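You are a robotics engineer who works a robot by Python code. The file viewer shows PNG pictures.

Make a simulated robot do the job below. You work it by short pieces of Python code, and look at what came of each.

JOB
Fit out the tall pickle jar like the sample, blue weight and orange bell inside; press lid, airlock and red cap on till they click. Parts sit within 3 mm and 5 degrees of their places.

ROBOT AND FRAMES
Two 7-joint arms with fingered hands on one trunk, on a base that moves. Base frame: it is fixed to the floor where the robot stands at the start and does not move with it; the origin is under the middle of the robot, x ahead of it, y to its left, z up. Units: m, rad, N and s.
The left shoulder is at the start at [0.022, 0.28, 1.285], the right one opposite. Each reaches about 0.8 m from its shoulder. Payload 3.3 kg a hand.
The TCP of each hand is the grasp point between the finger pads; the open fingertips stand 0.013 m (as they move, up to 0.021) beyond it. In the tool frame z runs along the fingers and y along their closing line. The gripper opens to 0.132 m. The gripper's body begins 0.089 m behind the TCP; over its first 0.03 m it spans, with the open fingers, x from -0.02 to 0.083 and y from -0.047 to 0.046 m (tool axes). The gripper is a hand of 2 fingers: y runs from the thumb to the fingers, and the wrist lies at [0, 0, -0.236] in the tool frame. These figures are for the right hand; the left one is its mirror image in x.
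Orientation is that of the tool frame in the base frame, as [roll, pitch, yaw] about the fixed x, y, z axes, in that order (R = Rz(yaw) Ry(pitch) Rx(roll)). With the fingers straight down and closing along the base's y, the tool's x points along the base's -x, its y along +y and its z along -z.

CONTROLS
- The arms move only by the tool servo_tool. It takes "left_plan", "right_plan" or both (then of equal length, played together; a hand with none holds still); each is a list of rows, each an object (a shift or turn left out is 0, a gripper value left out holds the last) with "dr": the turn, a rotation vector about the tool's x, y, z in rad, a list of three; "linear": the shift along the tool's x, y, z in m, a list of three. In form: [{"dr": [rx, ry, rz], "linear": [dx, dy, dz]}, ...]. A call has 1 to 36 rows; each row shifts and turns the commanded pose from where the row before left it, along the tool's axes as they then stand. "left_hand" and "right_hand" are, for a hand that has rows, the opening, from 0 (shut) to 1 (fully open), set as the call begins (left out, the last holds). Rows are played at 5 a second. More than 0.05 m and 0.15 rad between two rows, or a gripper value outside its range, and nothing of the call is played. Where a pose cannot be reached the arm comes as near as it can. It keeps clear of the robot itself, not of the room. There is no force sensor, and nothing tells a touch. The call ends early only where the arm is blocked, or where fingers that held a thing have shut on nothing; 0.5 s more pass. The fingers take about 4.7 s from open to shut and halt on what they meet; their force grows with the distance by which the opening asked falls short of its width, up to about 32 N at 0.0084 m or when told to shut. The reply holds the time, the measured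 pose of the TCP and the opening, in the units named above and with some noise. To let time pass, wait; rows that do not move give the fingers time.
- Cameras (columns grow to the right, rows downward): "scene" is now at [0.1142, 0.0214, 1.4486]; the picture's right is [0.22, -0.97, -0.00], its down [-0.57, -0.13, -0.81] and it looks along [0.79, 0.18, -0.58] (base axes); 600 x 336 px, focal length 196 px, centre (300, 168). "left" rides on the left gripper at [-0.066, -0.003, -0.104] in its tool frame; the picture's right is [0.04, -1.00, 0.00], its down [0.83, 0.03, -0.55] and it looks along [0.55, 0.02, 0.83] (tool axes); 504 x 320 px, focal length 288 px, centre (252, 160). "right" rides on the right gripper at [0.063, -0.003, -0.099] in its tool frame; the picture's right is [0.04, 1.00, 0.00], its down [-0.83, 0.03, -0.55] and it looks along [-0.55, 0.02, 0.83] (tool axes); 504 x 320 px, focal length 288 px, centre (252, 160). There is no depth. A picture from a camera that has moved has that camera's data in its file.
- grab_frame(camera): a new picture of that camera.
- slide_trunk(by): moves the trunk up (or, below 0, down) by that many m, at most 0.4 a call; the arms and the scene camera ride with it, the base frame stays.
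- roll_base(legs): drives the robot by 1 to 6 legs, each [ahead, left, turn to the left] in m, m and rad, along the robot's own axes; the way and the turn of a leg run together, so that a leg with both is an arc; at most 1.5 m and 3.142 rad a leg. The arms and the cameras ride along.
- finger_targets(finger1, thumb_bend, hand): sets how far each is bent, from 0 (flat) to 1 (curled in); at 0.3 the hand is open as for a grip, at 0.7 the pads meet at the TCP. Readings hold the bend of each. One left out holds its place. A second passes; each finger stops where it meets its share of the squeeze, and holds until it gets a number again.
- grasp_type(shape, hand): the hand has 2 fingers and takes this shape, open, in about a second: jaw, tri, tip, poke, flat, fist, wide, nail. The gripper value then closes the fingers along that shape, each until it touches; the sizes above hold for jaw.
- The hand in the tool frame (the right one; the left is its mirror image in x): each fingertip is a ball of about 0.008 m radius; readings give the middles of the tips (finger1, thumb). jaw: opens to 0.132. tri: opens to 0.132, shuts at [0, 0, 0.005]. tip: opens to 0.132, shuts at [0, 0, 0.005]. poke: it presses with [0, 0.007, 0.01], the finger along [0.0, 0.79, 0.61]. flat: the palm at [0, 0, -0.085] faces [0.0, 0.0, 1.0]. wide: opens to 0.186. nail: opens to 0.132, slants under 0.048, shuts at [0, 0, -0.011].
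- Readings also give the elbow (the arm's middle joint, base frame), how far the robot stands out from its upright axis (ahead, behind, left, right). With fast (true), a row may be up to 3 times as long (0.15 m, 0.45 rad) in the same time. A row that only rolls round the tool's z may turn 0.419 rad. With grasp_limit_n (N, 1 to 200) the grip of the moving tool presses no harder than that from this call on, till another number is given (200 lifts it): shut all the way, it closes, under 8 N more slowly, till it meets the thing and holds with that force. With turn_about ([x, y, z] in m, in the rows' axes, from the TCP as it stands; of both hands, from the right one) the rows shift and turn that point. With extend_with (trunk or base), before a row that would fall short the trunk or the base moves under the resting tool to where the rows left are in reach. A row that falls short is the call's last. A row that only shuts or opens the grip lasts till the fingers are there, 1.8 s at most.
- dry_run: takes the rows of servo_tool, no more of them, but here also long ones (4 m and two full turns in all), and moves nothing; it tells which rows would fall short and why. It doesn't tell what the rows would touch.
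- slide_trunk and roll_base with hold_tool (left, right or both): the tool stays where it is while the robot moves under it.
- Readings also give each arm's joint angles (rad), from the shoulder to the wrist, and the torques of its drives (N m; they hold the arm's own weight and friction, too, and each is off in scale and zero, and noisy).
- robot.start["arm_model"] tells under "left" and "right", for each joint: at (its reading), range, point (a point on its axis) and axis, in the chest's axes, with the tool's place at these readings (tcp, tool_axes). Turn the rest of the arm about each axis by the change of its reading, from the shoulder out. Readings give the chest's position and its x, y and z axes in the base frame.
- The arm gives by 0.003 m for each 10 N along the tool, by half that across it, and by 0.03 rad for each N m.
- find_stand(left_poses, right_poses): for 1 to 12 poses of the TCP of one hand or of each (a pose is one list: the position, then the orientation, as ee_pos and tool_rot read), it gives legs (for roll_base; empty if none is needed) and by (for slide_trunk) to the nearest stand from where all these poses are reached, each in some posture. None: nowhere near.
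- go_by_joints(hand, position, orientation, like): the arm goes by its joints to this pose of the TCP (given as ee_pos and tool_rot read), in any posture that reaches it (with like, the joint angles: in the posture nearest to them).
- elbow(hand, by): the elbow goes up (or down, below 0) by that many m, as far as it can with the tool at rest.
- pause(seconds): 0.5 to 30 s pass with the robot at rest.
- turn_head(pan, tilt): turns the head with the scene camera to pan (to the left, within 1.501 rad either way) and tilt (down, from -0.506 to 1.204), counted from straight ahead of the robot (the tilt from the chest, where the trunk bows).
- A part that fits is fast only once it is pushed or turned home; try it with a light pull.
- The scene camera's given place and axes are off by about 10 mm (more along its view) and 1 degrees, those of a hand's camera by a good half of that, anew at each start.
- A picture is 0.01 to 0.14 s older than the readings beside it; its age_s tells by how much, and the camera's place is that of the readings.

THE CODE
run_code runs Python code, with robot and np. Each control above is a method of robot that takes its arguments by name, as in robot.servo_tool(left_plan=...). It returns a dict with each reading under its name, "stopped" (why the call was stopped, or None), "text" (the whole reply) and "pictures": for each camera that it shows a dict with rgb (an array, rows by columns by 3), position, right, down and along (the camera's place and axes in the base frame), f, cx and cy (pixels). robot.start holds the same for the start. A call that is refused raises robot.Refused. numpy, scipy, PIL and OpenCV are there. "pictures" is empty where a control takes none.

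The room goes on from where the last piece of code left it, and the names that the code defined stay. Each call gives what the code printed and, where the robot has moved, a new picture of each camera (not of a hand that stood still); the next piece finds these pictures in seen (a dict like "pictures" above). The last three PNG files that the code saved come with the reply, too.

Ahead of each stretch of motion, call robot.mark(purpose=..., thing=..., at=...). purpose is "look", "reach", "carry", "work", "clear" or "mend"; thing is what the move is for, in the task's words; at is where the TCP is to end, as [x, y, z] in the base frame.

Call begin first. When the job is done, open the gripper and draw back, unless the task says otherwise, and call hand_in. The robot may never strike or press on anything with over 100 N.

Request:
begin()

```text
The code runs in /workdir/runs/start0.
t: 0.0
left_ee_pos: [0.3322, 0.3992, 1.242]
left_tool_rot: [3.141, 0.0, 3.141]
left_finger_gap: 0.1318
left_shape: jaw
left_bend: [0.3, 0.3]
left_fingertips: [[0.0001, 0.0742, 0.0055], [-0.0001, -0.0751, 0.0053]]
left_joint angles: [2.534, -0.269, 1.874, 1.702, 1.459, 0.901, -1.339]
left_joint torques: [9.76, -0.78, -2.81, -2.94, -0.01, -0.02, 0.05]
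left_elbow: [0.1961, 0.2278, 1.516]
right_ee_pos: [0.265, -0.3722, 1.1537]
right_tool_rot: [-3.141, -0.002, -3.141]
right_finger_gap: 0.132
right_shape: jaw
right_bend: [0.3, 0.3]
right_fingertips: [[-0.0006, 0.0745, 0.005], [0.0001, -0.0742, 0.006]]
right_joint angles: [-0.143, 2.323, 0.48, 2.295, -1.173, 0.689, 1.117]
right_joint torques: [6.02, 6.06, 3.73, -3.37, 0.02, 0.01, -0.01]
right_elbow: [0.0767, -0.4836, 1.4864]
trunk travel left (down, up): [-0.566, 0.195]
robot x, y, heading: [-0.0005, 0.0, 0.003]
stands out: [0.423, 0.28, 0.482, 0.559]
chest position: [0.0059, -0.0005, 1.2851]
chest axes: [[0.9999, 0.0, -0.011], [0.0, 1.0, 0.0007], [0.011, -0.0007, 0.9999]]
head pan, tilt: [0.225, 0.616]
at 0 s; pictures: scene, right, left
```

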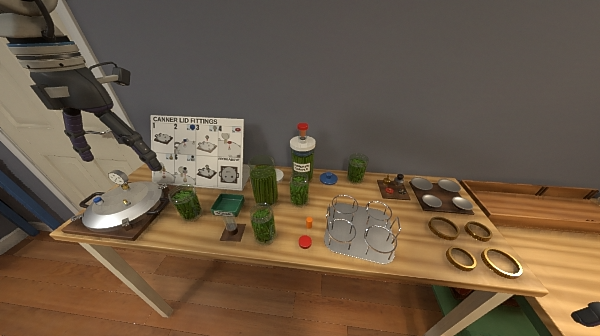

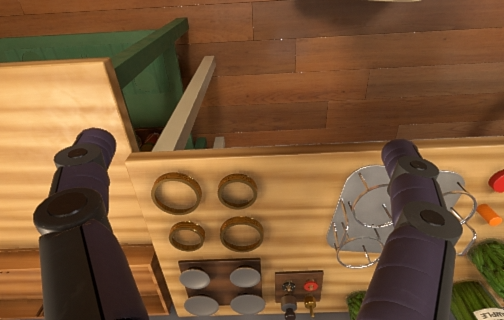

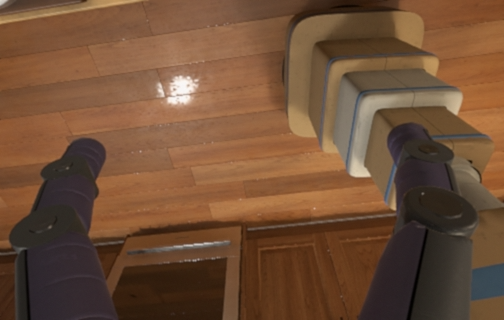

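```python
from PIL import Image
import cv2, json
print(robot.start.keys())
for k,v in robot.start.items():
    if k not in ('pictures','text'): print(k, v)
P=robot.start['pictures']
for k,p in P.items():
    print(k,{a:b for a,b in p.items() if a!='rgb'})
def zoom(p,box,s,name):
    im=Image.fromarray(p['rgb'] if isinstance(p,dict) else p).crop(box)
    im=im.resize((im.width*s,im.height*s),Image.LANCZOS); im.save(name)
zoom(P['scene'],(140,100,420,270),5,'a.png')
```

```text
dict_keys(['stopped', 'text', 't', 'left_ee_pos', 'left_tool_rot', 'left_finger_gap', 'left_shape', 'left_bend', 'left_fingertips', 'left_joint angles', 'left_joint torques', 'left_elbow', 'right_ee_pos', 'right_tool_rot', 'right_finger_gap', 'right_shape', 'right_bend', 'right_fingertips', 'right_joint angles', 'right_joint torques', 'right_elbow', 'trunk travel left (down, up)', 'robot x, y, heading', 'stands out', 'chest position', 'chest axes', 'head pan, tilt', 'pictures', 'arm_model'])
stopped None
t 0.0
left_ee_pos [0.3322, 0.3992, 1.242]
left_tool_rot [3.141, 0.0, 3.141]
left_finger_gap 0.1318
left_shape jaw
left_bend [0.3, 0.3]
left_fingertips [[0.0001, 0.0742, 0.0055], [-0.0001, -0.0751, 0.0053]]
left_joint angles [2.534, -0.269, 1.874, 1.702, 1.459, 0.901, -1.339]
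left_joint torques [9.76, -0.78, -2.81, -2.94, -0.01, -0.02, 0.05]
left_elbow [0.1961, 0.2278, 1.516]
right_ee_pos [0.265, -0.3722, 1.1537]
right_tool_rot [-3.141, -0.002, -3.141]
right_finger_gap 0.132
right_shape jaw
right_bend [0.3, 0.3]
right_fingertips [[-0.0006, 0.0745, 0.005], [0.0001, -0.0742, 0.006]]
right_joint angles [-0.143, 2.323, 0.48, 2.295, -1.173, 0.689, 1.117]
right_joint torques [6.02, 6.06, 3.73, -3.37, 0.02, 0.01, -0.01]
right_elbow [0.0767, -0.4836, 1.4864]
trunk travel left (down, up) [-0.566, 0.195]
robot x, y, heading [-0.0005, 0.0, 0.003]
stands out [0.423, 0.28, 0.482, 0.559]
chest position [0.0059, -0.0005, 1.2851]
chest axes [[0.9999, 0.0, -0.011], [0.0, 1.0, 0.0007], [0.011, -0.0007, 0.9999]]
head pan, tilt [0.225, 0.616]
arm_model {'left': {'at': [2.53422, -0.26861, 1.87413, 1.70135, 1.45962, 0.90129, -1.33832], 'range': [[-1.15192, 2.96706], [-0.40143, 2.56563], [-2.56563, 2.56563], [0.03491, 2.51327], [-1.46608, 1.46608], [-2.00713, 2.00713], [-3.00197, 3.00197]], 'point': [[0.0166, 0.215, 0.0008], [0.0166, 0.2811, 0.0007], [0.0645, 0.2579, 0.07], [0.1873, 0.23, 0.2328], [0.2665, 0.4135, 0.2422], [0.321, 0.4006, 0.199], [0.3217, 0.4006, 0.144]], 'axis': [[0.0, -1.0, 0.0007], [-0.8226, 0.0004, 0.5686], [-0.5482, 0.2648, -0.7933], [-0.74, 0.2884, 0.6076], [-0.5942, 0.1428, -0.7915], [0.231, 0.973, 0.0021], [-0.0123, 0.0007, 0.9999]], 'slides': [False, False, False, False, False, False, False], 'tcp': [0.3239, 0.4004, -0.0373], 'tool_axes': [[-0.9999, 0.0007, -0.0123], [0.0007, 1.0, -0.0007], [0.0123, -0.0007, -0.9999]]}, 'right': {'at': [-0.14259, 2.32234, 0.47944, 2.29598, -1.17234, 0.68975, 1.11771], 'range': [[-1.15192, 2.96706], [-0.40143, 2.56563], [-2.56563, 2.56563], [0.03491, 2.51327], [-1.46608, 1.46608], [-2.00713, 2.00713], [-3.00197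, 3.00197]], 'point': [[0.0166, -0.2133, 0.0011], [0.0166, -0.2794, 0.0011], [0.0249, -0.3432, 0.0602], [0.0706, -0.4831, 0.2041], [0.2146, -0.3501, 0.1645], [0.2558, -0.3698, 0.1105], [0.2565, -0.3699, 0.0555]], 'axis': [[0.0, -1.0, 0.0007], [-0.9902, 0.0001, 0.1395], [0.0953, -0.7302, 0.6765], [-0.3662, 0.6062, 0.7059], [0.6852, -0.3376, 0.6454], [0.4381, 0.8989, 0.005], [0.0128, -0.0006, -0.9999]], 'slides': [False, False, False, False, False, False, False], 'tcp': [0.2588, -0.37, -0.1258], 'tool_axes': [[-0.9999, 0.0005, -0.0128], [0.0005, 1.0, -0.0006], [0.0128, -0.0006, -0.9999]]}}
scene {'position': array([0.1142, 0.0214, 1.4486]), 'right': array([ 0.2231, -0.9748, -0.0012]), 'down': array([-0.5656, -0.1285, -0.8146]), 'along': array([ 0.7939,  0.1825, -0.58  ]), 'f': 195.9, 'cx': 300.0, 'cy': 168.0, 'age_s': 0.112}
right {'position': array([ 0.2045, -0.374 ,  1.254 ]), 'right': array([-0.0392,  0.9992,  0.001 ]), 'down': array([0.8334, 0.0321, 0.5518]), 'along': array([ 0.5513,  0.0225, -0.834 ]), 'f': 287.9, 'cx': 252.0, 'cy': 160.0, 'age_s': 0.118}
left {'position': array([0.3985, 0.3966, 1.3462]), 'right': array([-4.160e-02, -9.991e-01, -4.000e-04]), 'down': array([-0.8317,  0.0345,  0.5542]), 'along': array([-0.5537,  0.0234, -0.8324]), 'f': 287.9, 'cx': 252.0, 'cy': 160.0, 'age_s': 0.116}
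at 0 s; pictures: a.png
```

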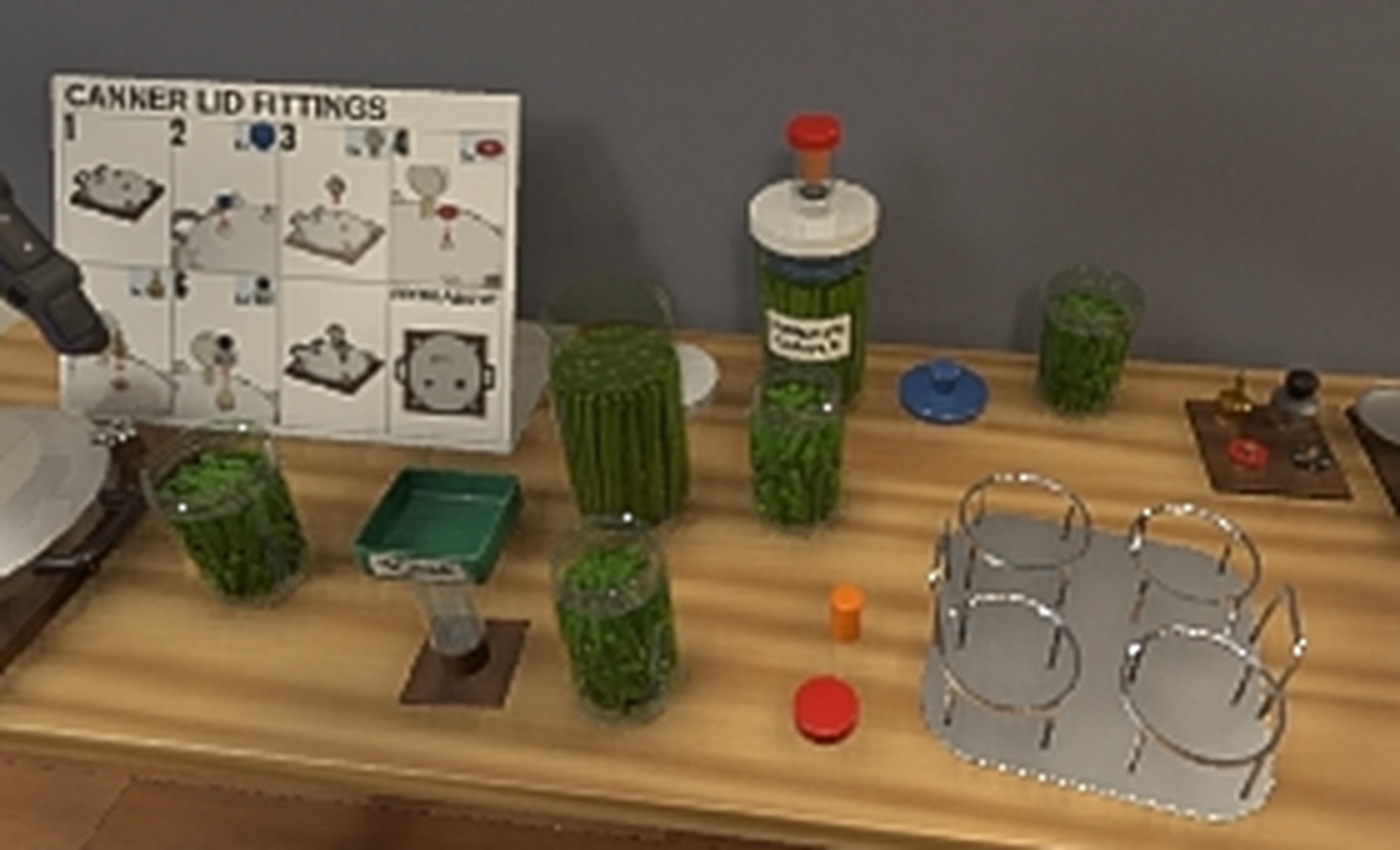

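```python
zoom(P['right'],(300,120,504,320),6,'b.png')
zoom(P['scene'],(280,110,340,200),12,'c.png')
zoom(P['scene'],(200,150,330,260),10,'a.png')
```

```text
at 0 s; pictures: b.png, c.png, a.png
```

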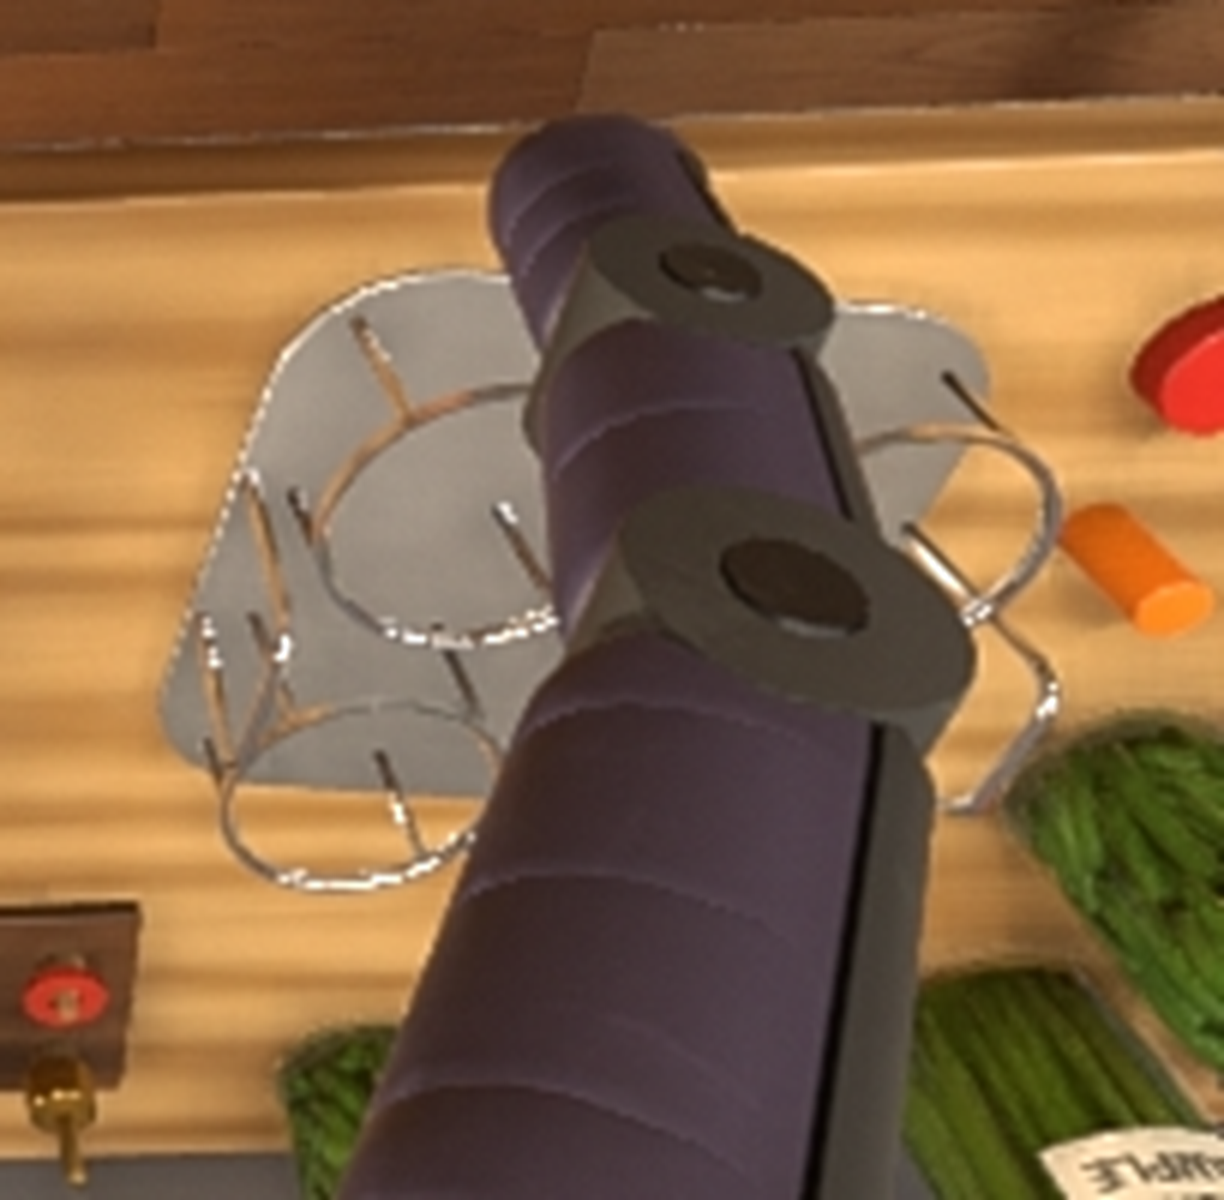

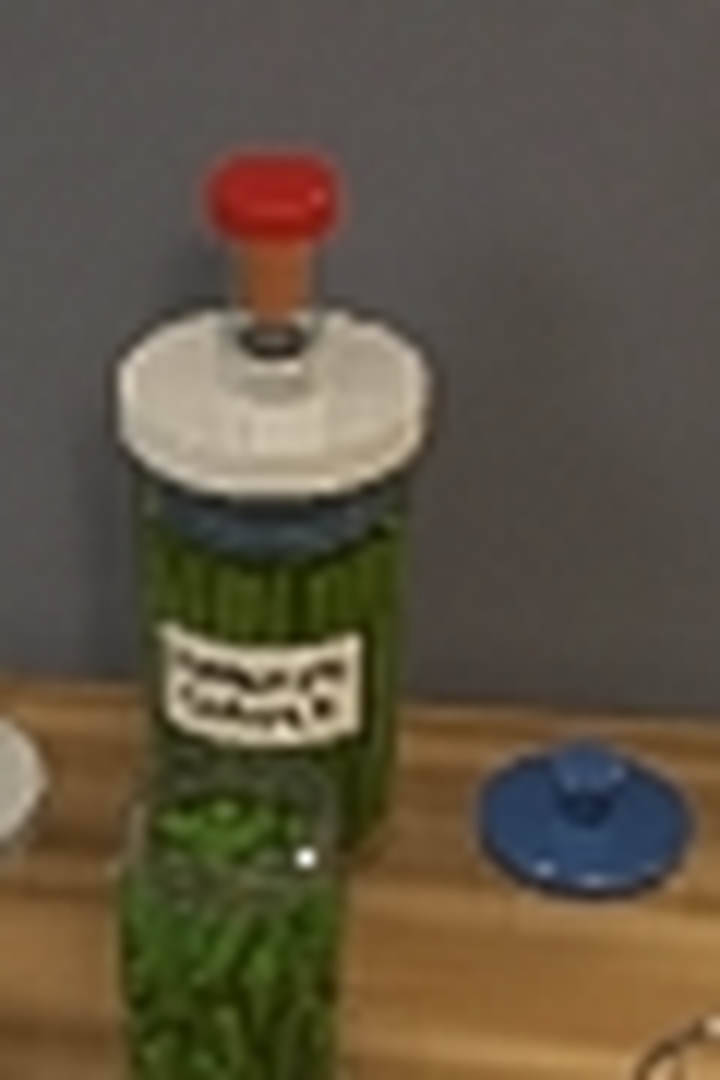

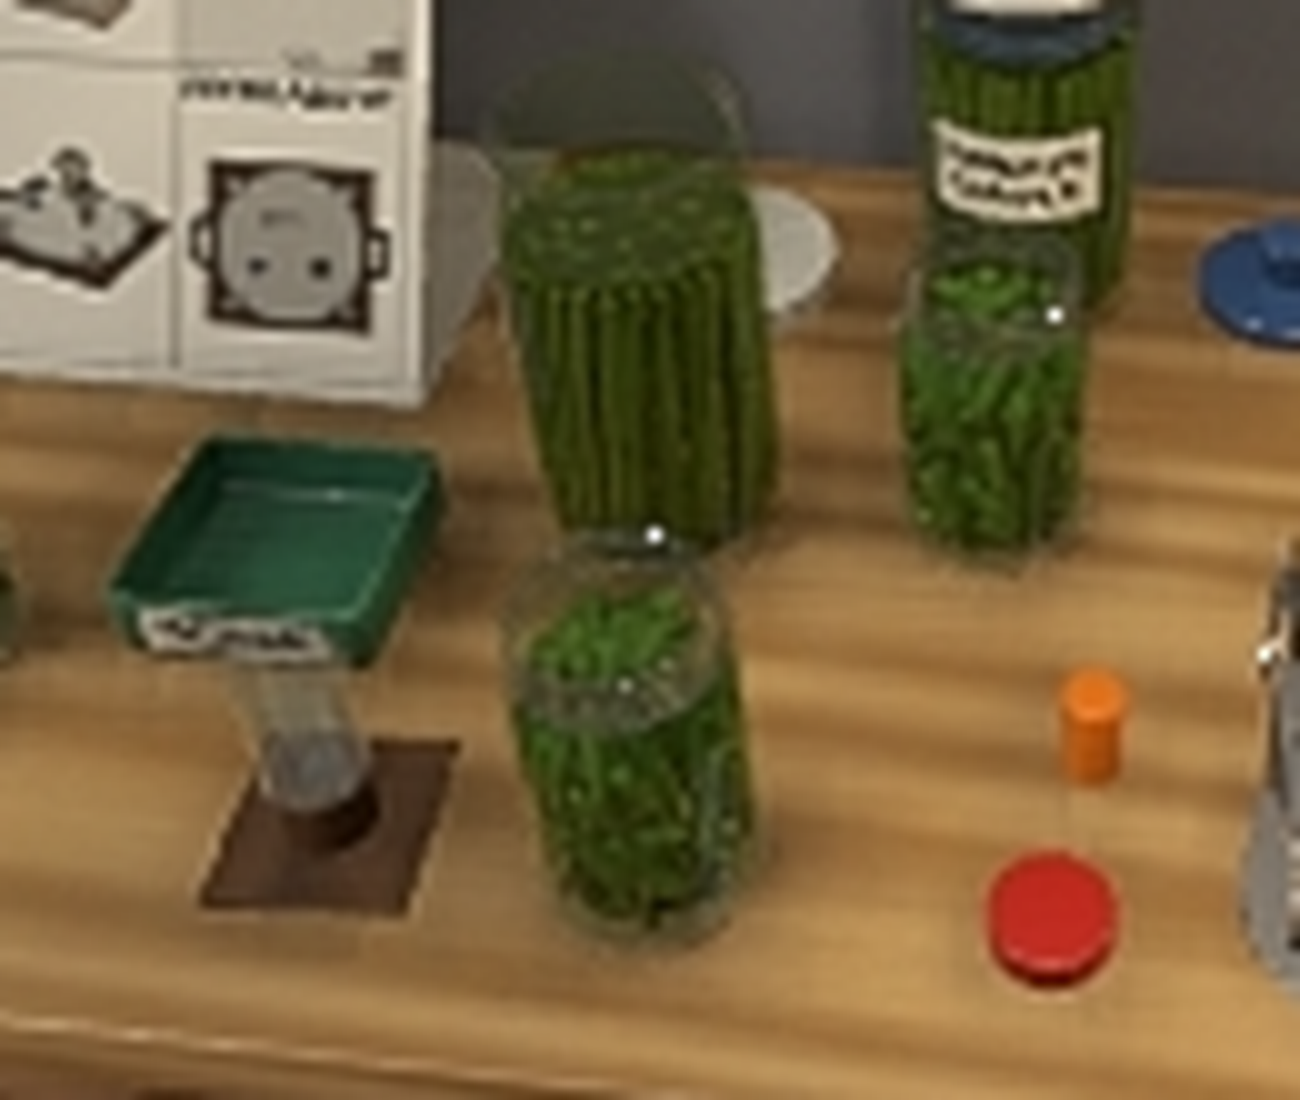

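```python
def ray(p,u,v):
    d=p['along']+p['right']*(u-p['cx'])/p['f']+p['down']*(v-p['cy'])/p['f']
    return np.array(p['position']),d/np.linalg.norm(d)
def tri(obs):
    A=np.zeros((3,3));b=np.zeros(3);R=[]
    for p,u,v in obs:
        o,d=ray(p,u,v);M=np.eye(3)-np.outer(d,d);A+=M;b+=M@o;R.append((o,M))
    x=np.linalg.solve(A,b)
    return x,[round(float(np.linalg.norm(M@(x-o))),4) for o,M in R]
def onz(p,u,v,z):
    o,d=ray(p,u,v);return o+d*(z-o[2])/d[2]
def proj(p,X):
    X=np.asarray(X,float)-p['position'];z=X@p['along']
    return np.stack([p['cx']+p['f']*(X@p['right'])/z,p['cy']+p['f']*(X@p['down'])/z],-1)
np.set_printoptions(precision=4,suppress=True)
S0=P['scene'];R0=P['right']
for s,r in [((309.4,219.3),(495.7,221.2)),((389.4,190.6),(310.8,285.8)),((461,258),(237,190)),((502,262),(177,193)),((478,230),(187,236)),((443,227),(241,234))]:
    print(tri([(S0,*s),(R0,*r)]))
r=robot.grab_frame(camera='scene'); print(r.keys()); print(r['text'])
```

```text
(array([0.5827, 0.0956, 0.8731]), [0.006, 0.006])
(array([ 0.8205, -0.2142,  0.8629]), [0.0096, 0.0096])
(array([ 0.5407, -0.3883,  0.863 ]), [0.0107, 0.0107])
(array([ 0.544 , -0.4929,  0.874 ]), [0.012, 0.012])
(array([ 0.671 , -0.4905,  0.8592]), [0.0129, 0.0129])
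(array([ 0.6652, -0.3801,  0.8534]), [0.0114, 0.0114])
dict_keys(['stopped', 'text', 'taken', 'pictures'])
taken
at 0 s; pictures: none, as the robot has not moved
```

```python
for zt in (0.83,0.85):
    print('table',zt)
    for n,(u,v,h) in dict(bell=(309.1,226.3,0),cap=(305.2,241,0.012),weight=(328.8,178.3,0.008),lid=(275,174.5,0.012),jar=(266.5,198.5,0),airl=(233,232.5,0),j1=(265.7,236.5,0),j2=(299,201.5,0),sample=(302,176,0),j3=(355,178.5,0),j4=(190,213,0),edgeL=(51,236,0),edgeR=(548,294,0),backL=(245,165,0),backR=(400,174,0),sign=(242,190.7,0),tray=(228,207,0)).items():
        print(n,onz(S0,u,v,zt+h))
fr=[robot.grab_frame(camera='scene')['pictures']['scene']['rgb'].astype(float) for i in range(8)]
print(np.std(fr,0).mean())
av=np.mean(fr,0).astype(np.uint8)
zoom(av,(200,110,350,260),8,'a.png')
```

```text
table 0.83
bell [0.5925 0.0958 0.83  ]
cap [0.5186 0.0961 0.842 ]
weight [0.8953 0.0532 0.838 ]
lid [0.8605 0.3239 0.842 ]
jar [0.6987 0.3096 0.83  ]
airl [0.5019 0.367  0.83  ]
j1 [0.5128 0.2419 0.83  ]
j2 [0.7128 0.1637 0.83  ]
sample [0.894  0.1902 0.83  ]
j3 [ 0.9333 -0.0758  0.83  ]
j4 [0.549  0.5866 0.83  ]
edgeL [0.3397 1.0104 0.83  ]
edgeR [ 0.5129 -0.6133  0.83  ]
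backL [0.9212 0.5211 0.83  ]
backR [ 1.0238 -0.3045  0.83  ]
sign [0.722  0.4401 0.83  ]
tray [0.614  0.4511 0.83  ]
table 0.85
bell [0.577  0.0934 0.85  ]
cap [0.5053 0.0936 0.862 ]
weight [0.8697 0.0521 0.858 ]
lid [0.8359 0.3139 0.862 ]
jar [0.6798 0.3003 0.85  ]
airl [0.4894 0.3558 0.85  ]
j1 [0.4999 0.2348 0.85  ]
j2 [0.6934 0.1591 0.85  ]
sample [0.8688 0.1847 0.85  ]
j3 [ 0.9068 -0.0727  0.85  ]
j4 [0.5349 0.5684 0.85  ]
edgeL [0.3324 0.9784 0.85  ]
edgeR [ 0.5    -0.5928  0.85  ]
backL [0.8951 0.5049 0.85  ]
backR [ 0.9944 -0.294   0.85  ]
sign [0.7024 0.4266 0.85  ]
tray [0.5979 0.4372 0.85  ]
0.6891115114760507
at 0 s; pictures: a.png
```

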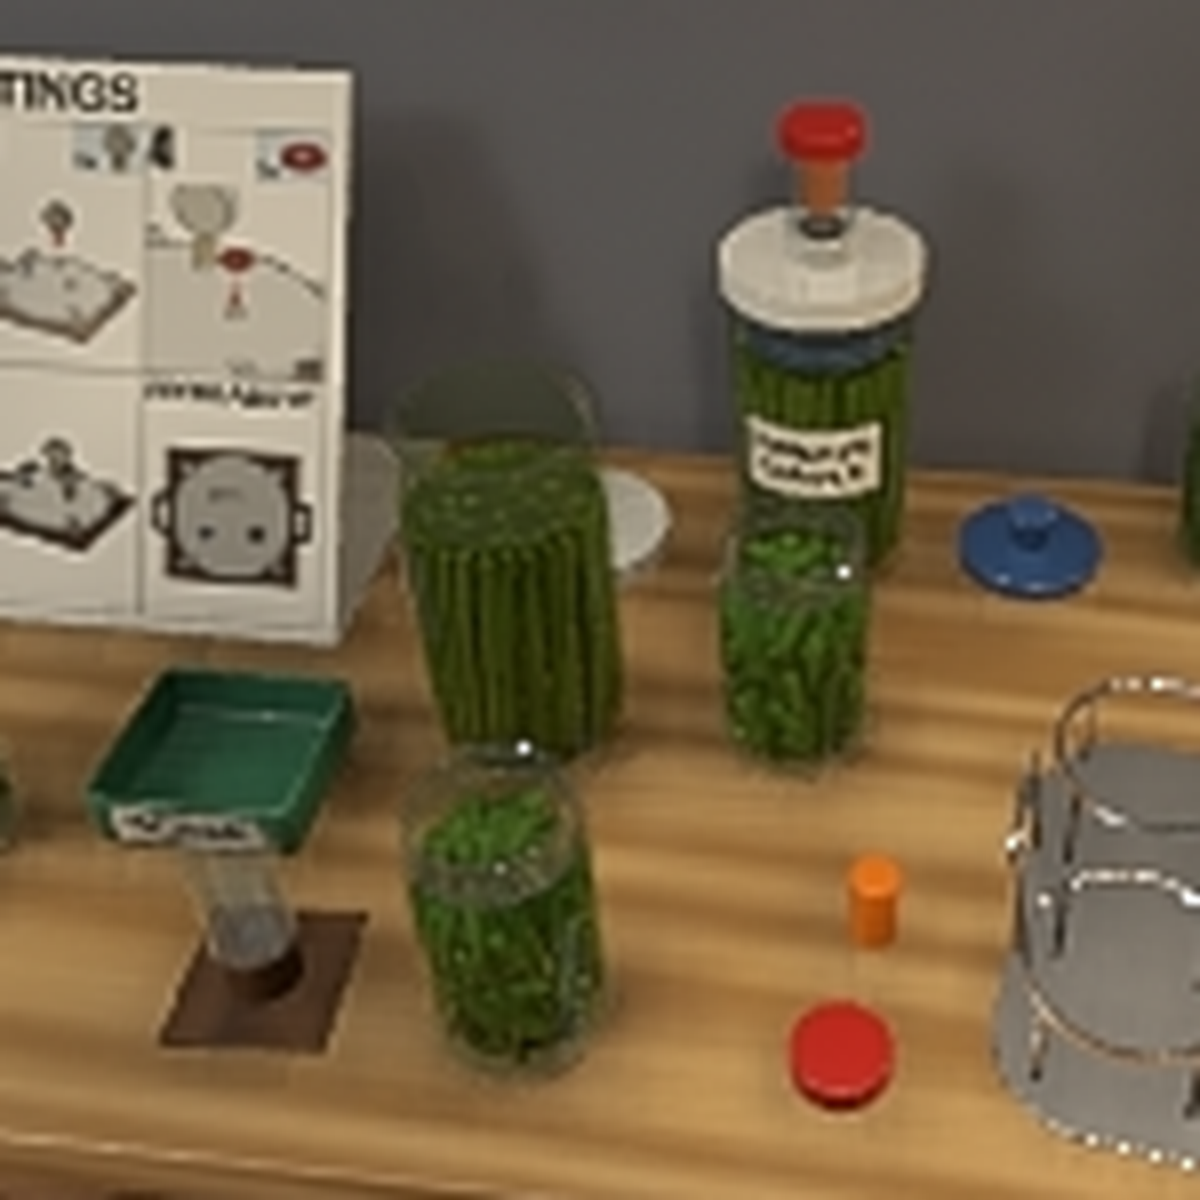

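```python
from scipy.spatial.transform import Rotation as Rot
from scipy.optimize import least_squares
L0=P['left']
for uv in [(290,20),(287,125),(300,137),(420,15)]:
    print(uv,onz(L0,*uv,0.0),onz(L0,*uv,0.2),onz(L0,*uv,0.3))
zoom(L0,(250,0,504,320),4,'a.png')
AM=robot.start['arm_model']
for h in AM:
    pts=np.array(AM[h]['point']);print(h,np.linalg.norm(np.diff(pts,axis=0),axis=1))
pi=np.pi
for nm,kw in dict(w=dict(right_poses=[[0.89,0.05,0.865,pi,0,pi]]),lid=dict(left_poses=[[0.855,0.32,0.85,pi,0,pi]]),lidr=dict(right_poses=[[0.855,0.32,0.85,pi,0,pi]]),cap=dict(right_poses=[[0.69,0.31,1.17,pi,0,pi]])).items():
    print(nm,robot.find_stand(**kw))
```

```text
(290, 20) [0.2094 0.2436 0.    ] [0.2375 0.2663 0.2   ] [0.2516 0.2777 0.3   ]
(287, 125) [-0.2862  0.2436  0.    ] [-0.1845  0.2663  0.2   ] [-0.1336  0.2777  0.3   ]
(300, 137) [-0.3603  0.1725  0.    ] [-0.2476  0.2058  0.2   ] [-0.1912  0.2225  0.3   ]
(420, 15) [ 0.2059 -0.3021  0.    ] [ 0.2345 -0.1983  0.2   ] [ 0.2488 -0.1464  0.3   ]
left [0.0661 0.0874 0.2058 0.2001 0.0707 0.055 ]
right [0.0661 0.0874 0.2058 0.2    0.0707 0.055 ]
w {'stopped': None, 'text': 'legs: [[0.3, 0.225, 0.0], [0.0, 0.0, 0.524]]\nby: -0.1', 'legs': [[0.3, 0.225, 0.0], [0.0, 0.0, 0.524]], 'by': -0.1, 'pictures': {}}
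lid {'stopped': None, 'text': 'legs: [[0.3, 0.0, 0.0], [0.0, 0.0, -0.262]]\nby: -0.2', 'legs': [[0.3, 0.0, 0.0], [0.0, 0.0, -0.262]], 'by': -0.2, 'pictures': {}}
lidr {'stopped': None, 'text': 'legs: [[0.225, 0.225, 0.0], [0.0, 0.0, 1.047]]\nby: -0.1', 'legs': [[0.225, 0.225, 0.0], [0.0, 0.0, 1.047]], 'by': -0.1, 'pictures': {}}
cap {'stopped': None, 'text': 'legs: [[0.225, 0.375, 0.0], [0.0, 0.0, 0.262]]\nby: 0.0', 'legs': [[0.225, 0.375, 0.0], [0.0, 0.0, 0.262]], 'by': 0.0, 'pictures': {}}
at 0 s; pictures: scene, a.png
```

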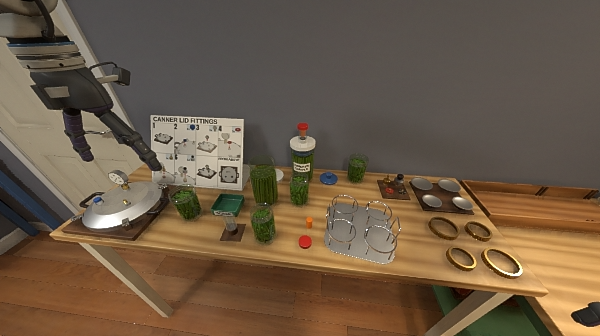

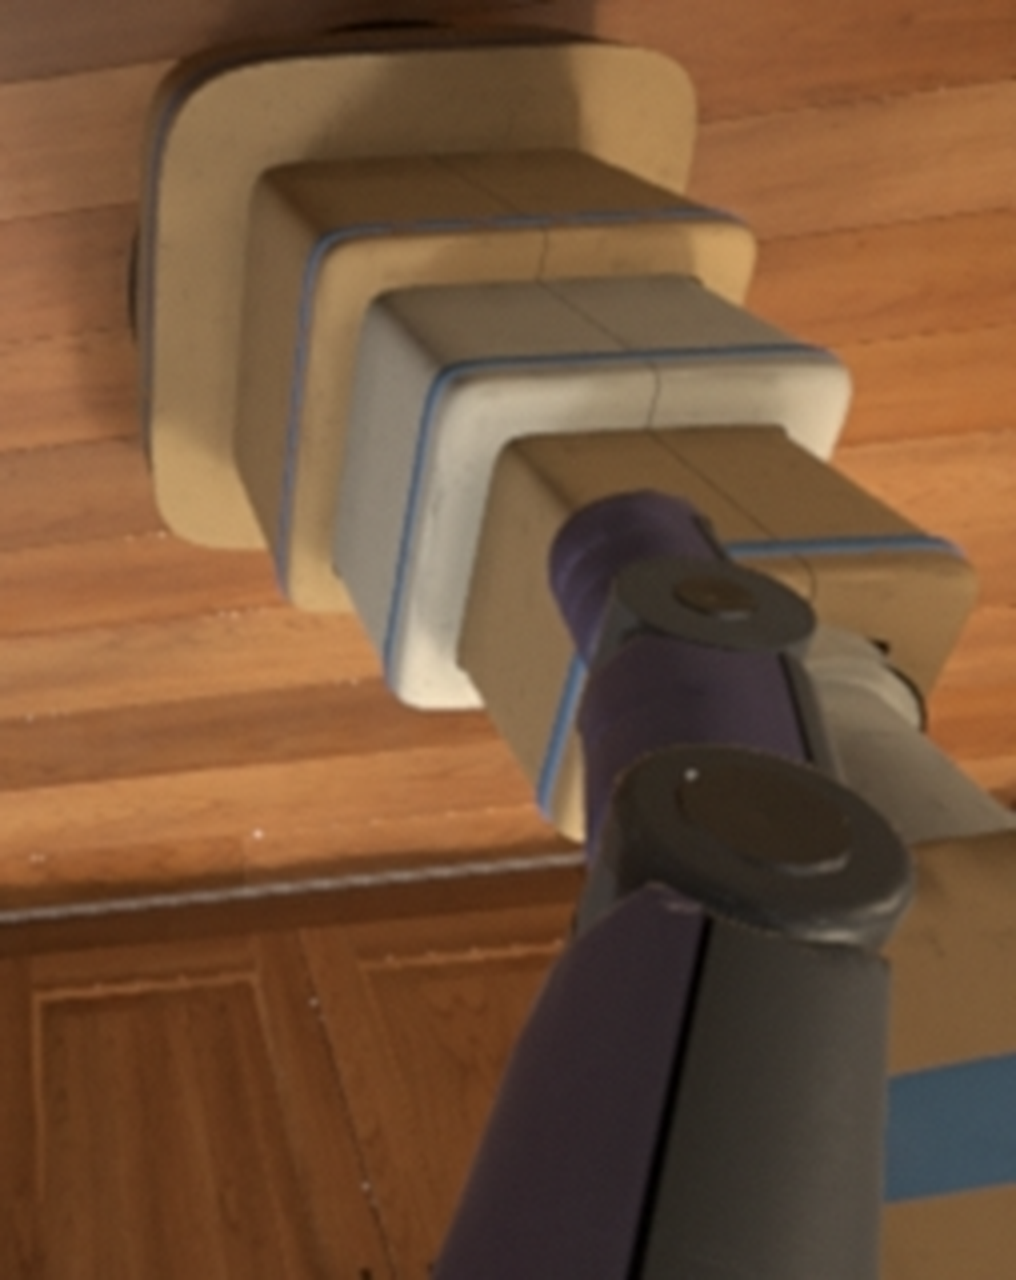

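```python
def ony(p,u,v,y):
    o,d=ray(p,u,v);return o+d*(y-o[1])/d[1]
for uv in [(452,137),(413.5,89),(386,55.5),(412,107),(385,70),(358,38)]: print(uv,ony(L0,*uv,0))
def fk(h,q,full=False):
    m=AM[h];R=np.eye(3);t=np.zeros(3);pts=[];axs=[]
    for i in range(7):
        a=np.array(m['axis'][i]);a=a/np.linalg.norm(a);p=np.array(m['point'][i])
        pts.append(R@p+t);axs.append(R@a)
        Ri=cv2.Rodrigues(a*(q[i]-m['at'][i]))[0]
        t=R@(p-Ri@p)+t;R=R@Ri
    T=R@np.array(m['tcp'])+t;RT=R@np.array(m['tool_axes']).T
    if full: return T,RT,np.array(pts),np.array(axs)
    return T,RT
for h in AM:
    T,RT,pts,axs=fk(h,np.zeros(7),True);print(h,T,RT,pts,axs,sep='\n')
# jar rim / sample heights
def onx(p,u,v,x):
    o,d=ray(p,u,v);return o+d*(x-o[0])/d[0]
print('rim',onx(S0,262.2,165.5,0.69),'pickles',onx(S0,263,171.5,0.69))
print('sample lid',onx(S0,302.8,142,0.885),'cap',onx(S0,302.8,125.3,0.885))
print('sign top',onx(S0,244,119,0.713),onz(S0,152,183,0.84))
print('j1 rim',onx(S0,262,213,0.507))
```

```text
(452, 137) [0.0945 0.     0.8297]
(413.5, 89) [0.1281 0.     0.6416]
(386, 55.5) [0.1617 0.     0.4434]
(412, 107) [0.0863 0.     0.6575]
(385, 70) [0.1221 0.     0.4576]
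(358, 38) [0.1593 0.     0.1672]
left
[ 0.0185  0.2805 -0.7956]
[[ 0.0001  1.      0.0024]
 [ 1.     -0.     -0.0008]
 [-0.0008  0.0024 -1.    ]]
[[ 0.0166  0.215   0.0008]
 [ 0.0166  0.2811  0.0008]
 [ 0.0168  0.281  -0.0866]
 [ 0.0457  0.2808 -0.2904]
 [ 0.0179  0.2807 -0.4885]
 [ 0.018   0.2807 -0.5592]
 [ 0.0181  0.2806 -0.6142]]
[[ 0.     -1.      0.0007]
 [ 1.      0.      0.0026]
 [-0.0026  0.0007  1.    ]
 [-0.     -1.      0.0007]
 [ 1.     -0.      0.0025]
 [ 0.     -1.      0.0007]
 [-0.0024  0.0008  1.    ]]
right
[ 0.0188 -0.2799 -0.7951]
[[-0.0001  1.      0.0026]
 [ 1.      0.0001 -0.0007]
 [-0.0007  0.0026 -1.    ]]
[[ 0.0166 -0.2133  0.0011]
 [ 0.0166 -0.2794  0.0011]
 [ 0.0168 -0.2794 -0.0863]
 [ 0.0458 -0.2796 -0.2901]
 [ 0.0181 -0.2797 -0.4881]
 [ 0.0182 -0.2798 -0.5588]
 [ 0.0183 -0.2798 -0.6138]]
[[ 0.     -1.      0.0007]
 [-1.      0.     -0.0026]
 [ 0.0027 -0.0006 -1.    ]
 [ 0.0001 -1.      0.0006]
 [-1.     -0.0001 -0.0026]
 [ 0.0002 -1.      0.0007]
 [ 0.0026 -0.0007 -1.    ]]
rim [0.69   0.3041 1.0161] pickles [0.69   0.3042 0.9872]
sample lid [0.885  0.1855 1.0315] cap [0.885  0.186  1.1115]
sign top [0.713  0.3603 1.1903] [0.6664 0.8839 0.84  ]
j1 rim [0.507  0.2379 0.9633]
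at 0 s; pictures: none, as the robot has not moved
```

```python
def toolR(h,az,tilt):
    # az: horizontal direction in which the camera sits / the fingers lean; tilt>0: fingers point toward az (camera on top)
    f=np.array([np.cos(az),np.sin(az),0.]);up=np.array([0,0,1.])
    z=-up*np.cos(tilt)+f*np.sin(tilt); c=f*np.cos(tilt)+up*np.sin(tilt)
    x=c if h=='right' else -c
    return np.stack([x,np.cross(z,x),z],1)
def chest_of(b,dz):
    Rz=Rot.from_euler('z',b[2]).as_matrix()
    C0=np.array(robot.start['chest axes']).T
    return np.array([b[0],b[1],0])+Rz@np.array([0.006,0,1.285+dz]),Rz@C0
def ik(h,ch,p,R,q0,wc=0.01):
    cp,cR=ch;pl=cR.T@(np.array(p)-cp);Rl=cR.T@R
    rg=np.array(AM[h]['range']);mid=rg.mean(1);half=(rg[:,1]-rg[:,0])/2
    def f(q):
        T,RT=fk(h,q)
        return np.r_[(T-pl)*10,Rot.from_matrix(RT@Rl.T).as_rotvec(),wc*((q-mid)/half)**3,0.002*(q-q0)]
    s=least_squares(f,np.clip(q0,rg[:,0]+1e-3,rg[:,1]-1e-3),bounds=(rg[:,0],rg[:,1]),max_nfev=60)
    T,RT,pts,_=fk(h,s.x,True)
    return s.x,np.linalg.norm(s.fun[:3])/10,np.linalg.norm(s.fun[3:6]),cp+cR@pts[3]
qn=np.array([0.5,0.8,0,1.3,0,-0.8,0.])
D=np.radians
for b,dz in [((0.29,0.17,0.106),-0.05)]:
    ch=chest_of(b,dz)
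    for h,n,p,azs,ts in [('right','weight',(0.89,0.05,0.865),(0,15),(15,25,35)),('right','wplace',(0.69,0.305,1.0),(45,),(0,25)),('right','bell',(0.59,0.095,0.87),(45,90,180),(0,25)),('right','cap',(0.515,0.096,0.85),(45,90,180),(0,25)),('right','capplace',(0.69,0.305,1.15),(45,90,180),(0,25)),
        ('left','lid',(0.855,0.32,0.85),(-30,0,30),(0,15)),('left','lidp',(0.69,0.305,1.05),(-30,0,30),(0,15)),('left','air',(0.5,0.365,0.91),(-60,0),(0,25)),('left','airp',(0.69,0.305,1.13),(-30,0),(0,25))]:
        for az in azs:
            for t in ts:
                q0=qn.copy();q0[6]=-1.5 if h=='right' else -1.5
                best=None
                for q7 in (-1.5,1.5):
                    q0[6]=q7
                    r=ik(h,ch,p,toolR(h,D(az),D(t)),q0.copy())
                    if best is None or r[1]+r[2]*.1<best[1]+best[2]*.1: best=r
                print(h,n,az,t,np.round(best[0],2),'%.3f %.3f'%best[1:3],np.round(best[3],2))
```

```text
right weight 0 15 [ 0.88 -0.13 -0.22  0.88  0.08 -1.51  1.85] 0.000 0.000 [ 0.57 -0.04  1.07]
right weight 0 25 [ 0.71 -0.08 -0.34  1.15  0.18 -1.45  1.83] 0.000 0.000 [ 0.55 -0.05  1.03]
right weight 0 35 [ 0.59 -0.   -0.47  1.32  0.28 -1.32  1.86] 0.000 0.000 [ 0.52 -0.07  1.01]
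right weight 15 15 [ 0.87 -0.17 -0.13  0.88  0.32 -1.49  1.3 ] 0.000 0.000 [ 0.57 -0.03  1.07]
right weight 15 25 [ 0.69 -0.06 -0.14  1.18 -0.27 -1.43  1.84] 0.000 0.000 [ 0.54 -0.06  1.03]
right weight 15 35 [ 1.39  0.4  -1.74  1.29 -0.79 -0.48 -2.56] 0.000 0.000 [ 0.62 -0.16  1.18]
right wplace 45 0 [ 0.83 -0.4  -0.96  1.45  0.77 -2.01  1.24] 0.014 0.370 [0.53 0.05 1.07]
right wplace 45 25 [ 0.88 -0.4  -1.04  1.43  1.12 -2.    1.01] 0.001 0.008 [0.53 0.05 1.08]
right bell 45 0 [ 0.03 -0.02 -0.57  2.22  0.   -2.01  1.46] 0.009 0.237 [ 0.37 -0.08  0.95]
right bell 45 25 [ 0.07  0.26 -0.84  2.36  0.55 -1.8   1.28] 0.000 0.000 [ 0.38 -0.15  0.95]
right bell 90 0 [ 0.03 -0.02 -0.57  2.22  0.   -2.01  0.68] 0.009 0.237 [ 0.37 -0.08  0.95]
right bell 90 25 [-0.11 -0.4  -0.09  2.25  0.05 -2.01  0.1 ] 0.003 0.082 [0.33 0.01 0.97]
right bell 180 0 [ 0.03 -0.02 -0.57  2.22  0.   -2.01 -0.89] 0.009 0.237 [ 0.37 -0.08  0.95]
right bell 180 25 [-0.03 -0.2  -0.34  2.15  0.   -2.01 -1.09] 0.021 0.558 [ 0.35 -0.04  0.95]
right cap 45 0 [-0.09  0.1  -0.75  2.33 -0.   -2.01  1.65] 0.006 0.182 [ 0.33 -0.12  0.94]
right cap 45 25 [-0.08  0.42 -0.96  2.47  0.1  -1.66  1.84] 0.000 0.000 [ 0.34 -0.2   0.96]
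right cap 90 0 [-0.1   0.1  -0.75  2.33 -0.   -2.01  0.86] 0.006 0.181 [ 0.33 -0.12  0.94]
right cap 90 25 [-0.13  0.11 -0.68  2.37  0.81 -1.99  0.07] 0.000 0.000 [ 0.33 -0.12  0.94]
right cap 180 0 [-0.1   0.1  -0.75  2.33 -0.   -2.01 -0.71] 0.006 0.182 [ 0.33 -0.12  0.94]
right cap 180 25 [-0.24 -0.14 -0.45  2.28  0.   -2.01 -1.01] 0.017 0.479 [ 0.29 -0.06  0.95]
right capplace 45 0 [ 0.98 -0.4  -0.87  1.72  0.6  -2.01  1.43] 0.022 0.715 [0.55 0.05 1.1 ]
right capplace 45 25 [ 0.96 -0.4  -0.85  1.78  0.58 -2.01  1.45] 0.010 0.316 [0.55 0.05 1.1 ]
right capplace 90 0 [ 2.25 -0.4  -1.87  0.82 -1.28  0.8   3.  ] 0.009 0.257 [0.53 0.05 1.39]
right capplace 90 25 [ 2.07 -0.2  -1.56  0.94 -1.32  0.55  3.  ] 0.000 0.000 [0.58 0.01 1.37]
right capplace 180 0 [ 2.43 -0.4  -2.34  1.03 -0.4   1.12  2.12] 0.007 0.211 [0.51 0.05 1.42]
right capplace 180 25 [ 2.06 -0.4  -2.48  0.51  0.24  1.61  2.64] 0.011 0.268 [0.57 0.05 1.34]
left lid -30 0 [ 1.19 -0.31 -0.12  0.2  -0.   -1.25  1.27] 0.007 0.160 [0.56 0.39 1.16]
left lid -30 15 [ 1.01 -0.23 -0.12  0.54 -0.3  -1.31  1.49] 0.000 0.000 [0.54 0.41 1.11]
left lid 0 0 [ 1.19 -0.31 -0.12  0.2  -0.   -1.25  1.8 ] 0.007 0.160 [0.56 0.39 1.16]
left lid 0 15 [ 0.99 -0.25 -0.3   0.6  -0.19 -1.34  2.04] 0.000 0.000 [0.54 0.4  1.1 ]
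left lid 30 0 [ 1.19 -0.31 -0.12  0.2  -0.   -1.25  2.32] 0.007 0.160 [0.56 0.39 1.16]
left lid 30 15 [ 1.17 -0.36 -0.37  0.22  0.   -1.22  2.47] 0.001 0.014 [0.55 0.37 1.15]
left lidp -30 0 [ 0.42 -0.19 -0.41  2.22 -0.   -2.01  1.39] 0.025 0.670 [0.43 0.4  0.99]
left lidp -30 15 [ 0.4  -0.22 -0.37  2.27 -0.   -2.01  1.36] 0.016 0.444 [0.42 0.39 0.99]
left lidp 0 0 [ 0.42 -0.19 -0.41  2.22 -0.   -2.01  1.92] 0.025 0.670 [0.43 0.4  0.99]
left lidp 0 15 [ 0.44 -0.12 -0.49  2.26 -0.   -2.01  1.97] 0.017 0.456 [0.43 0.42 0.99]
left lidp 30 0 [ 2.19 -0.01 -2.1   1.44 -1.12  0.68 -1.28] 0.000 0.000 [0.53 0.45 1.39]
left lidp 30 15 [ 2.25 -0.05 -2.05  1.67 -1.15  0.4  -1.06] 0.000 0.000 [0.52 0.44 1.41]
left air -60 0 [ 0.98  0.52 -2.02  2.51  1.47 -2.01  1.04] 0.038 0.242 [0.48 0.6  1.08]
left air -60 25 [ 0.28  0.57 -1.12  2.51  1.47 -2.01  0.33] 0.037 0.009 [0.35 0.6  0.99]
left air 0 0 [ 0.98  0.52 -2.02  2.51  1.47 -2.01  2.08] 0.038 0.242 [0.48 0.6  1.08]
left air 0 25 [-0.34 -0.4  -0.12  2.51 -1.18 -2.01  2.42] 0.038 0.085 [0.23 0.33 0.98]
left airp -30 0 [ 0.51 -0.23 -0.39  2.35 -0.   -2.01  1.39] 0.031 0.885 [0.45 0.39 1.  ]
left airp -30 25 [ 1.33  0.43 -1.54  2.47  1.47 -2.01  1.43] 0.011 0.509 [0.54 0.58 1.17]
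left airp 0 0 [ 0.51 -0.23 -0.39  2.35 -0.   -2.01  1.92] 0.031 0.885 [0.45 0.39 1.  ]
left airp 0 25 [ 2.43  0.15 -1.91  1.9  -1.13  0.29 -1.48] 0.000 0.000 [0.48 0.49 1.45]
at 0 s; pictures: none, as the robot has not moved
```

```python
zoom(av,(0,0,200,200),6,'a.png')
zoom(R0,(0,0,504,320),3,'b.png')
def rod(a,t):
    K=np.array([[0,-a[2],a[1]],[a[2],0,-a[0]],[-a[1],a[0],0]]);return np.eye(3)+np.sin(t)*K+(1-np.cos(t))*K@K
def logR(R): return cv2.Rodrigues(R)[0].ravel()
RG=np.array(AM['left']['range']);MID=RG.mean(1);HALF=(RG[:,1]-RG[:,0])/2
def ik2(h,ch,p,R,q0,n=60,cen=0.15):
    cp,cR=ch;pl=cR.T@(np.array(p)-cp);Rl=cR.T@R;q=np.array(q0,float)
    for it in range(n):
        T,RT,pts,ax=fk(h,q,True)
        e=np.r_[(pl-T)*4,logR(Rl@RT.T)]
        J=np.vstack([np.cross(ax,T-pts).T*4,ax.T])
        u=(q-MID)/HALF
        w=np.ones(7)
        for k in range(2):
            Jw=J*w;Ji=Jw.T@np.linalg.inv(Jw@Jw.T+1e-3*np.eye(6))
            g=-cen*u**7 if it<n-6 else 0*u
            dq=w*(Ji@e+(np.eye(7)-Ji@Jw)@g)
            bad=(np.abs(u)>0.999)&(dq*u>0)
            if not bad.any(): break
            w[bad]=0
        m=np.abs(dq).max()
        if m>0.4:dq*=0.4/m
        q=np.clip(q+dq,RG[:,0],RG[:,1])
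    T,RT,pts,ax=fk(h,q,True)
    err=np.linalg.norm(pl-T)+0.2*np.linalg.norm(logR(Rl@RT.T))
    marg=np.minimum(q-RG[:,0],RG[:,1]-q).min()
    return q,err,marg,cp+cR@pts[3]
import time
def scan(h,ch,n,p,azs,ts):
    out=[]
    for az in azs:
        for t in ts:
            r=ik2(h,ch,p,toolR(h,D(az),D(t)),[0.6,0.4,-0.7,1.4,-0.2,-1.2,1.3],n=40)
            out.append('%d/%d:%s'%(az,t,'%.2f'%r[2] if r[1]<0.001 else 'x'))
    print(h,n,' '.join(out))
t0=time.time()
for b in [(0.29,0.2,0.106),(0.28,0.28,0.106)]:
  for dz in (-0.05,0.05,0.17):
    print(b,dz);ch=chest_of(b,dz)
    scan('right',ch,'weight',(0.89,0.05,0.865),(10,),(0,15,30,45))
    scan('right',ch,'wplace',(0.69,0.305,1.06),(45,),(0,15,30,45))
    scan('right',ch,'bell',(0.59,0.095,0.87),(45,),(0,15,30,45))
    scan('right',ch,'cap',(0.515,0.095,0.85),(45,),(0,15,30,45))
    scan('right',ch,'cplace',(0.69,0.305,1.16),(45,),(0,15,30,45))
    scan('left',ch,'lid',(0.855,0.32,0.85),(-20,),(0,15,30))
    scan('left',ch,'lidp',(0.69,0.305,1.06),(-20,),(0,15,30))
    scan('left',ch,'air',(0.5,0.365,0.95),(-50,),(0,15,30,45))
    scan('left',ch,'airp',(0.69,0.305,1.14),(-30,),(0,15,30,45))
print(time.time()-t0)
```

```text
(0.29, 0.2, 0.106) -0.05
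right weight 10/0:x 10/15:0.32 10/30:0.37 10/45:0.46
right wplace 45/0:x 45/15:x 45/30:x 45/45:0.13
right bell 45/0:x 45/15:x 45/30:0.07 45/45:0.00
right cap 45/0:x 45/15:0.05 45/30:x 45/45:0.01
right cplace 45/0:x 45/15:x 45/30:x 45/45:x
left lid -20/0:x -20/15:0.12 -20/30:0.22
left lidp -20/0:x -20/15:x -20/30:x
left air -50/0:x -50/15:x -50/30:x -50/45:x
left airp -30/0:x -30/15:x -30/30:x -30/45:x
(0.29, 0.2, 0.106) 0.05
right weight 10/0:x 10/15:0.32 10/30:0.39 10/45:0.46
right wplace 45/0:x 45/15:0.00 45/30:0.08 45/45:0.21
right bell 45/0:0.10 45/15:0.34 45/30:0.30 45/45:0.44
right cap 45/0:0.17 45/15:0.36 45/30:0.32 45/45:0.41
right cplace 45/0:x 45/15:x 45/30:x 45/45:0.13
left lid -20/0:x -20/15:x -20/30:0.21
left lidp -20/0:x -20/15:x -20/30:0.08
left air -50/0:x -50/15:0.04 -50/30:0.01 -50/45:0.06
left airp -30/0:x -30/15:x -30/30:x -30/45:0.08
(0.29, 0.2, 0.106) 0.17
right weight 10/0:x 10/15:x 10/30:x 10/45:x
right wplace 45/0:x 45/15:0.02 45/30:0.19 45/45:0.40
right bell 45/0:0.41 45/15:0.51 45/30:0.62 45/45:0.71
right cap 45/0:0.51 45/15:0.68 45/30:0.82 45/45:0.78
right cplace 45/0:x 45/15:0.00 45/30:0.09 45/45:0.26
left lid -20/0:x -20/15:x -20/30:x
left lidp -20/0:0.07 -20/15:0.23 -20/30:0.37
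left air -50/0:0.24 -50/15:0.27 -50/30:0.40 -50/45:0.48
left airp -30/0:x -30/15:x -30/30:0.21 -30/45:0.07
(0.28, 0.28, 0.106) -0.05
right weight 10/0:x 10/15:0.43 10/30:0.42 10/45:0.46
right wplace 45/0:x 45/15:x 45/30:x 45/45:0.06
right bell 45/0:x 45/15:x 45/30:0.03 45/45:0.06
right cap 45/0:x 45/15:x 45/30:x 45/45:x
right cplace 45/0:x 45/15:x 45/30:x 45/45:x
left lid -20/0:x -20/15:x -20/30:0.10
left lidp -20/0:x -20/15:x -20/30:x
left air -50/0:x -50/15:x -50/30:x -50/45:x
left airp -30/0:x -30/15:x -30/30:x -30/45:x
(0.28, 0.28, 0.106) 0.05
right weight 10/0:x 10/15:0.45 10/30:0.47 10/45:0.52
right wplace 45/0:x 45/15:x 45/30:0.11 45/45:0.16
right bell 45/0:0.10 45/15:0.22 45/30:0.00 45/45:0.46
right cap 45/0:0.20 45/15:0.21 45/30:0.31 45/45:0.43
right cplace 45/0:x 45/15:x 45/30:x 45/45:0.06
left lid -20/0:x -20/15:x -20/30:x
left lidp -20/0:x -20/15:x -20/30:0.15
left air -50/0:x -50/15:0.06 -50/30:0.12 -50/45:x
left airp -30/0:x -30/15:x -30/30:x -30/45:0.19
(0.28, 0.28, 0.106) 0.17
right weight 10/0:x 10/15:x 10/30:x 10/45:x
right wplace 45/0:0.05 45/15:0.14 45/30:0.21 45/45:0.40
right bell 45/0:0.45 45/15:0.47 45/30:0.58 45/45:0.73
right cap 45/0:0.54 45/15:0.62 45/30:0.67 45/45:0.66
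right cplace 45/0:x 45/15:x 45/30:0.18 45/45:0.11
left lid -20/0:x -20/15:x -20/30:x
left lidp -20/0:x -20/15:0.12 -20/30:0.31
left air -50/0:0.25 -50/15:0.46 -50/30:0.51 -50/45:0.46
left airp -30/0:x -30/15:0.07 -30/30:0.17 -30/45:0.34
3.19987416267395
at 0 s; pictures: a.png, b.png
```

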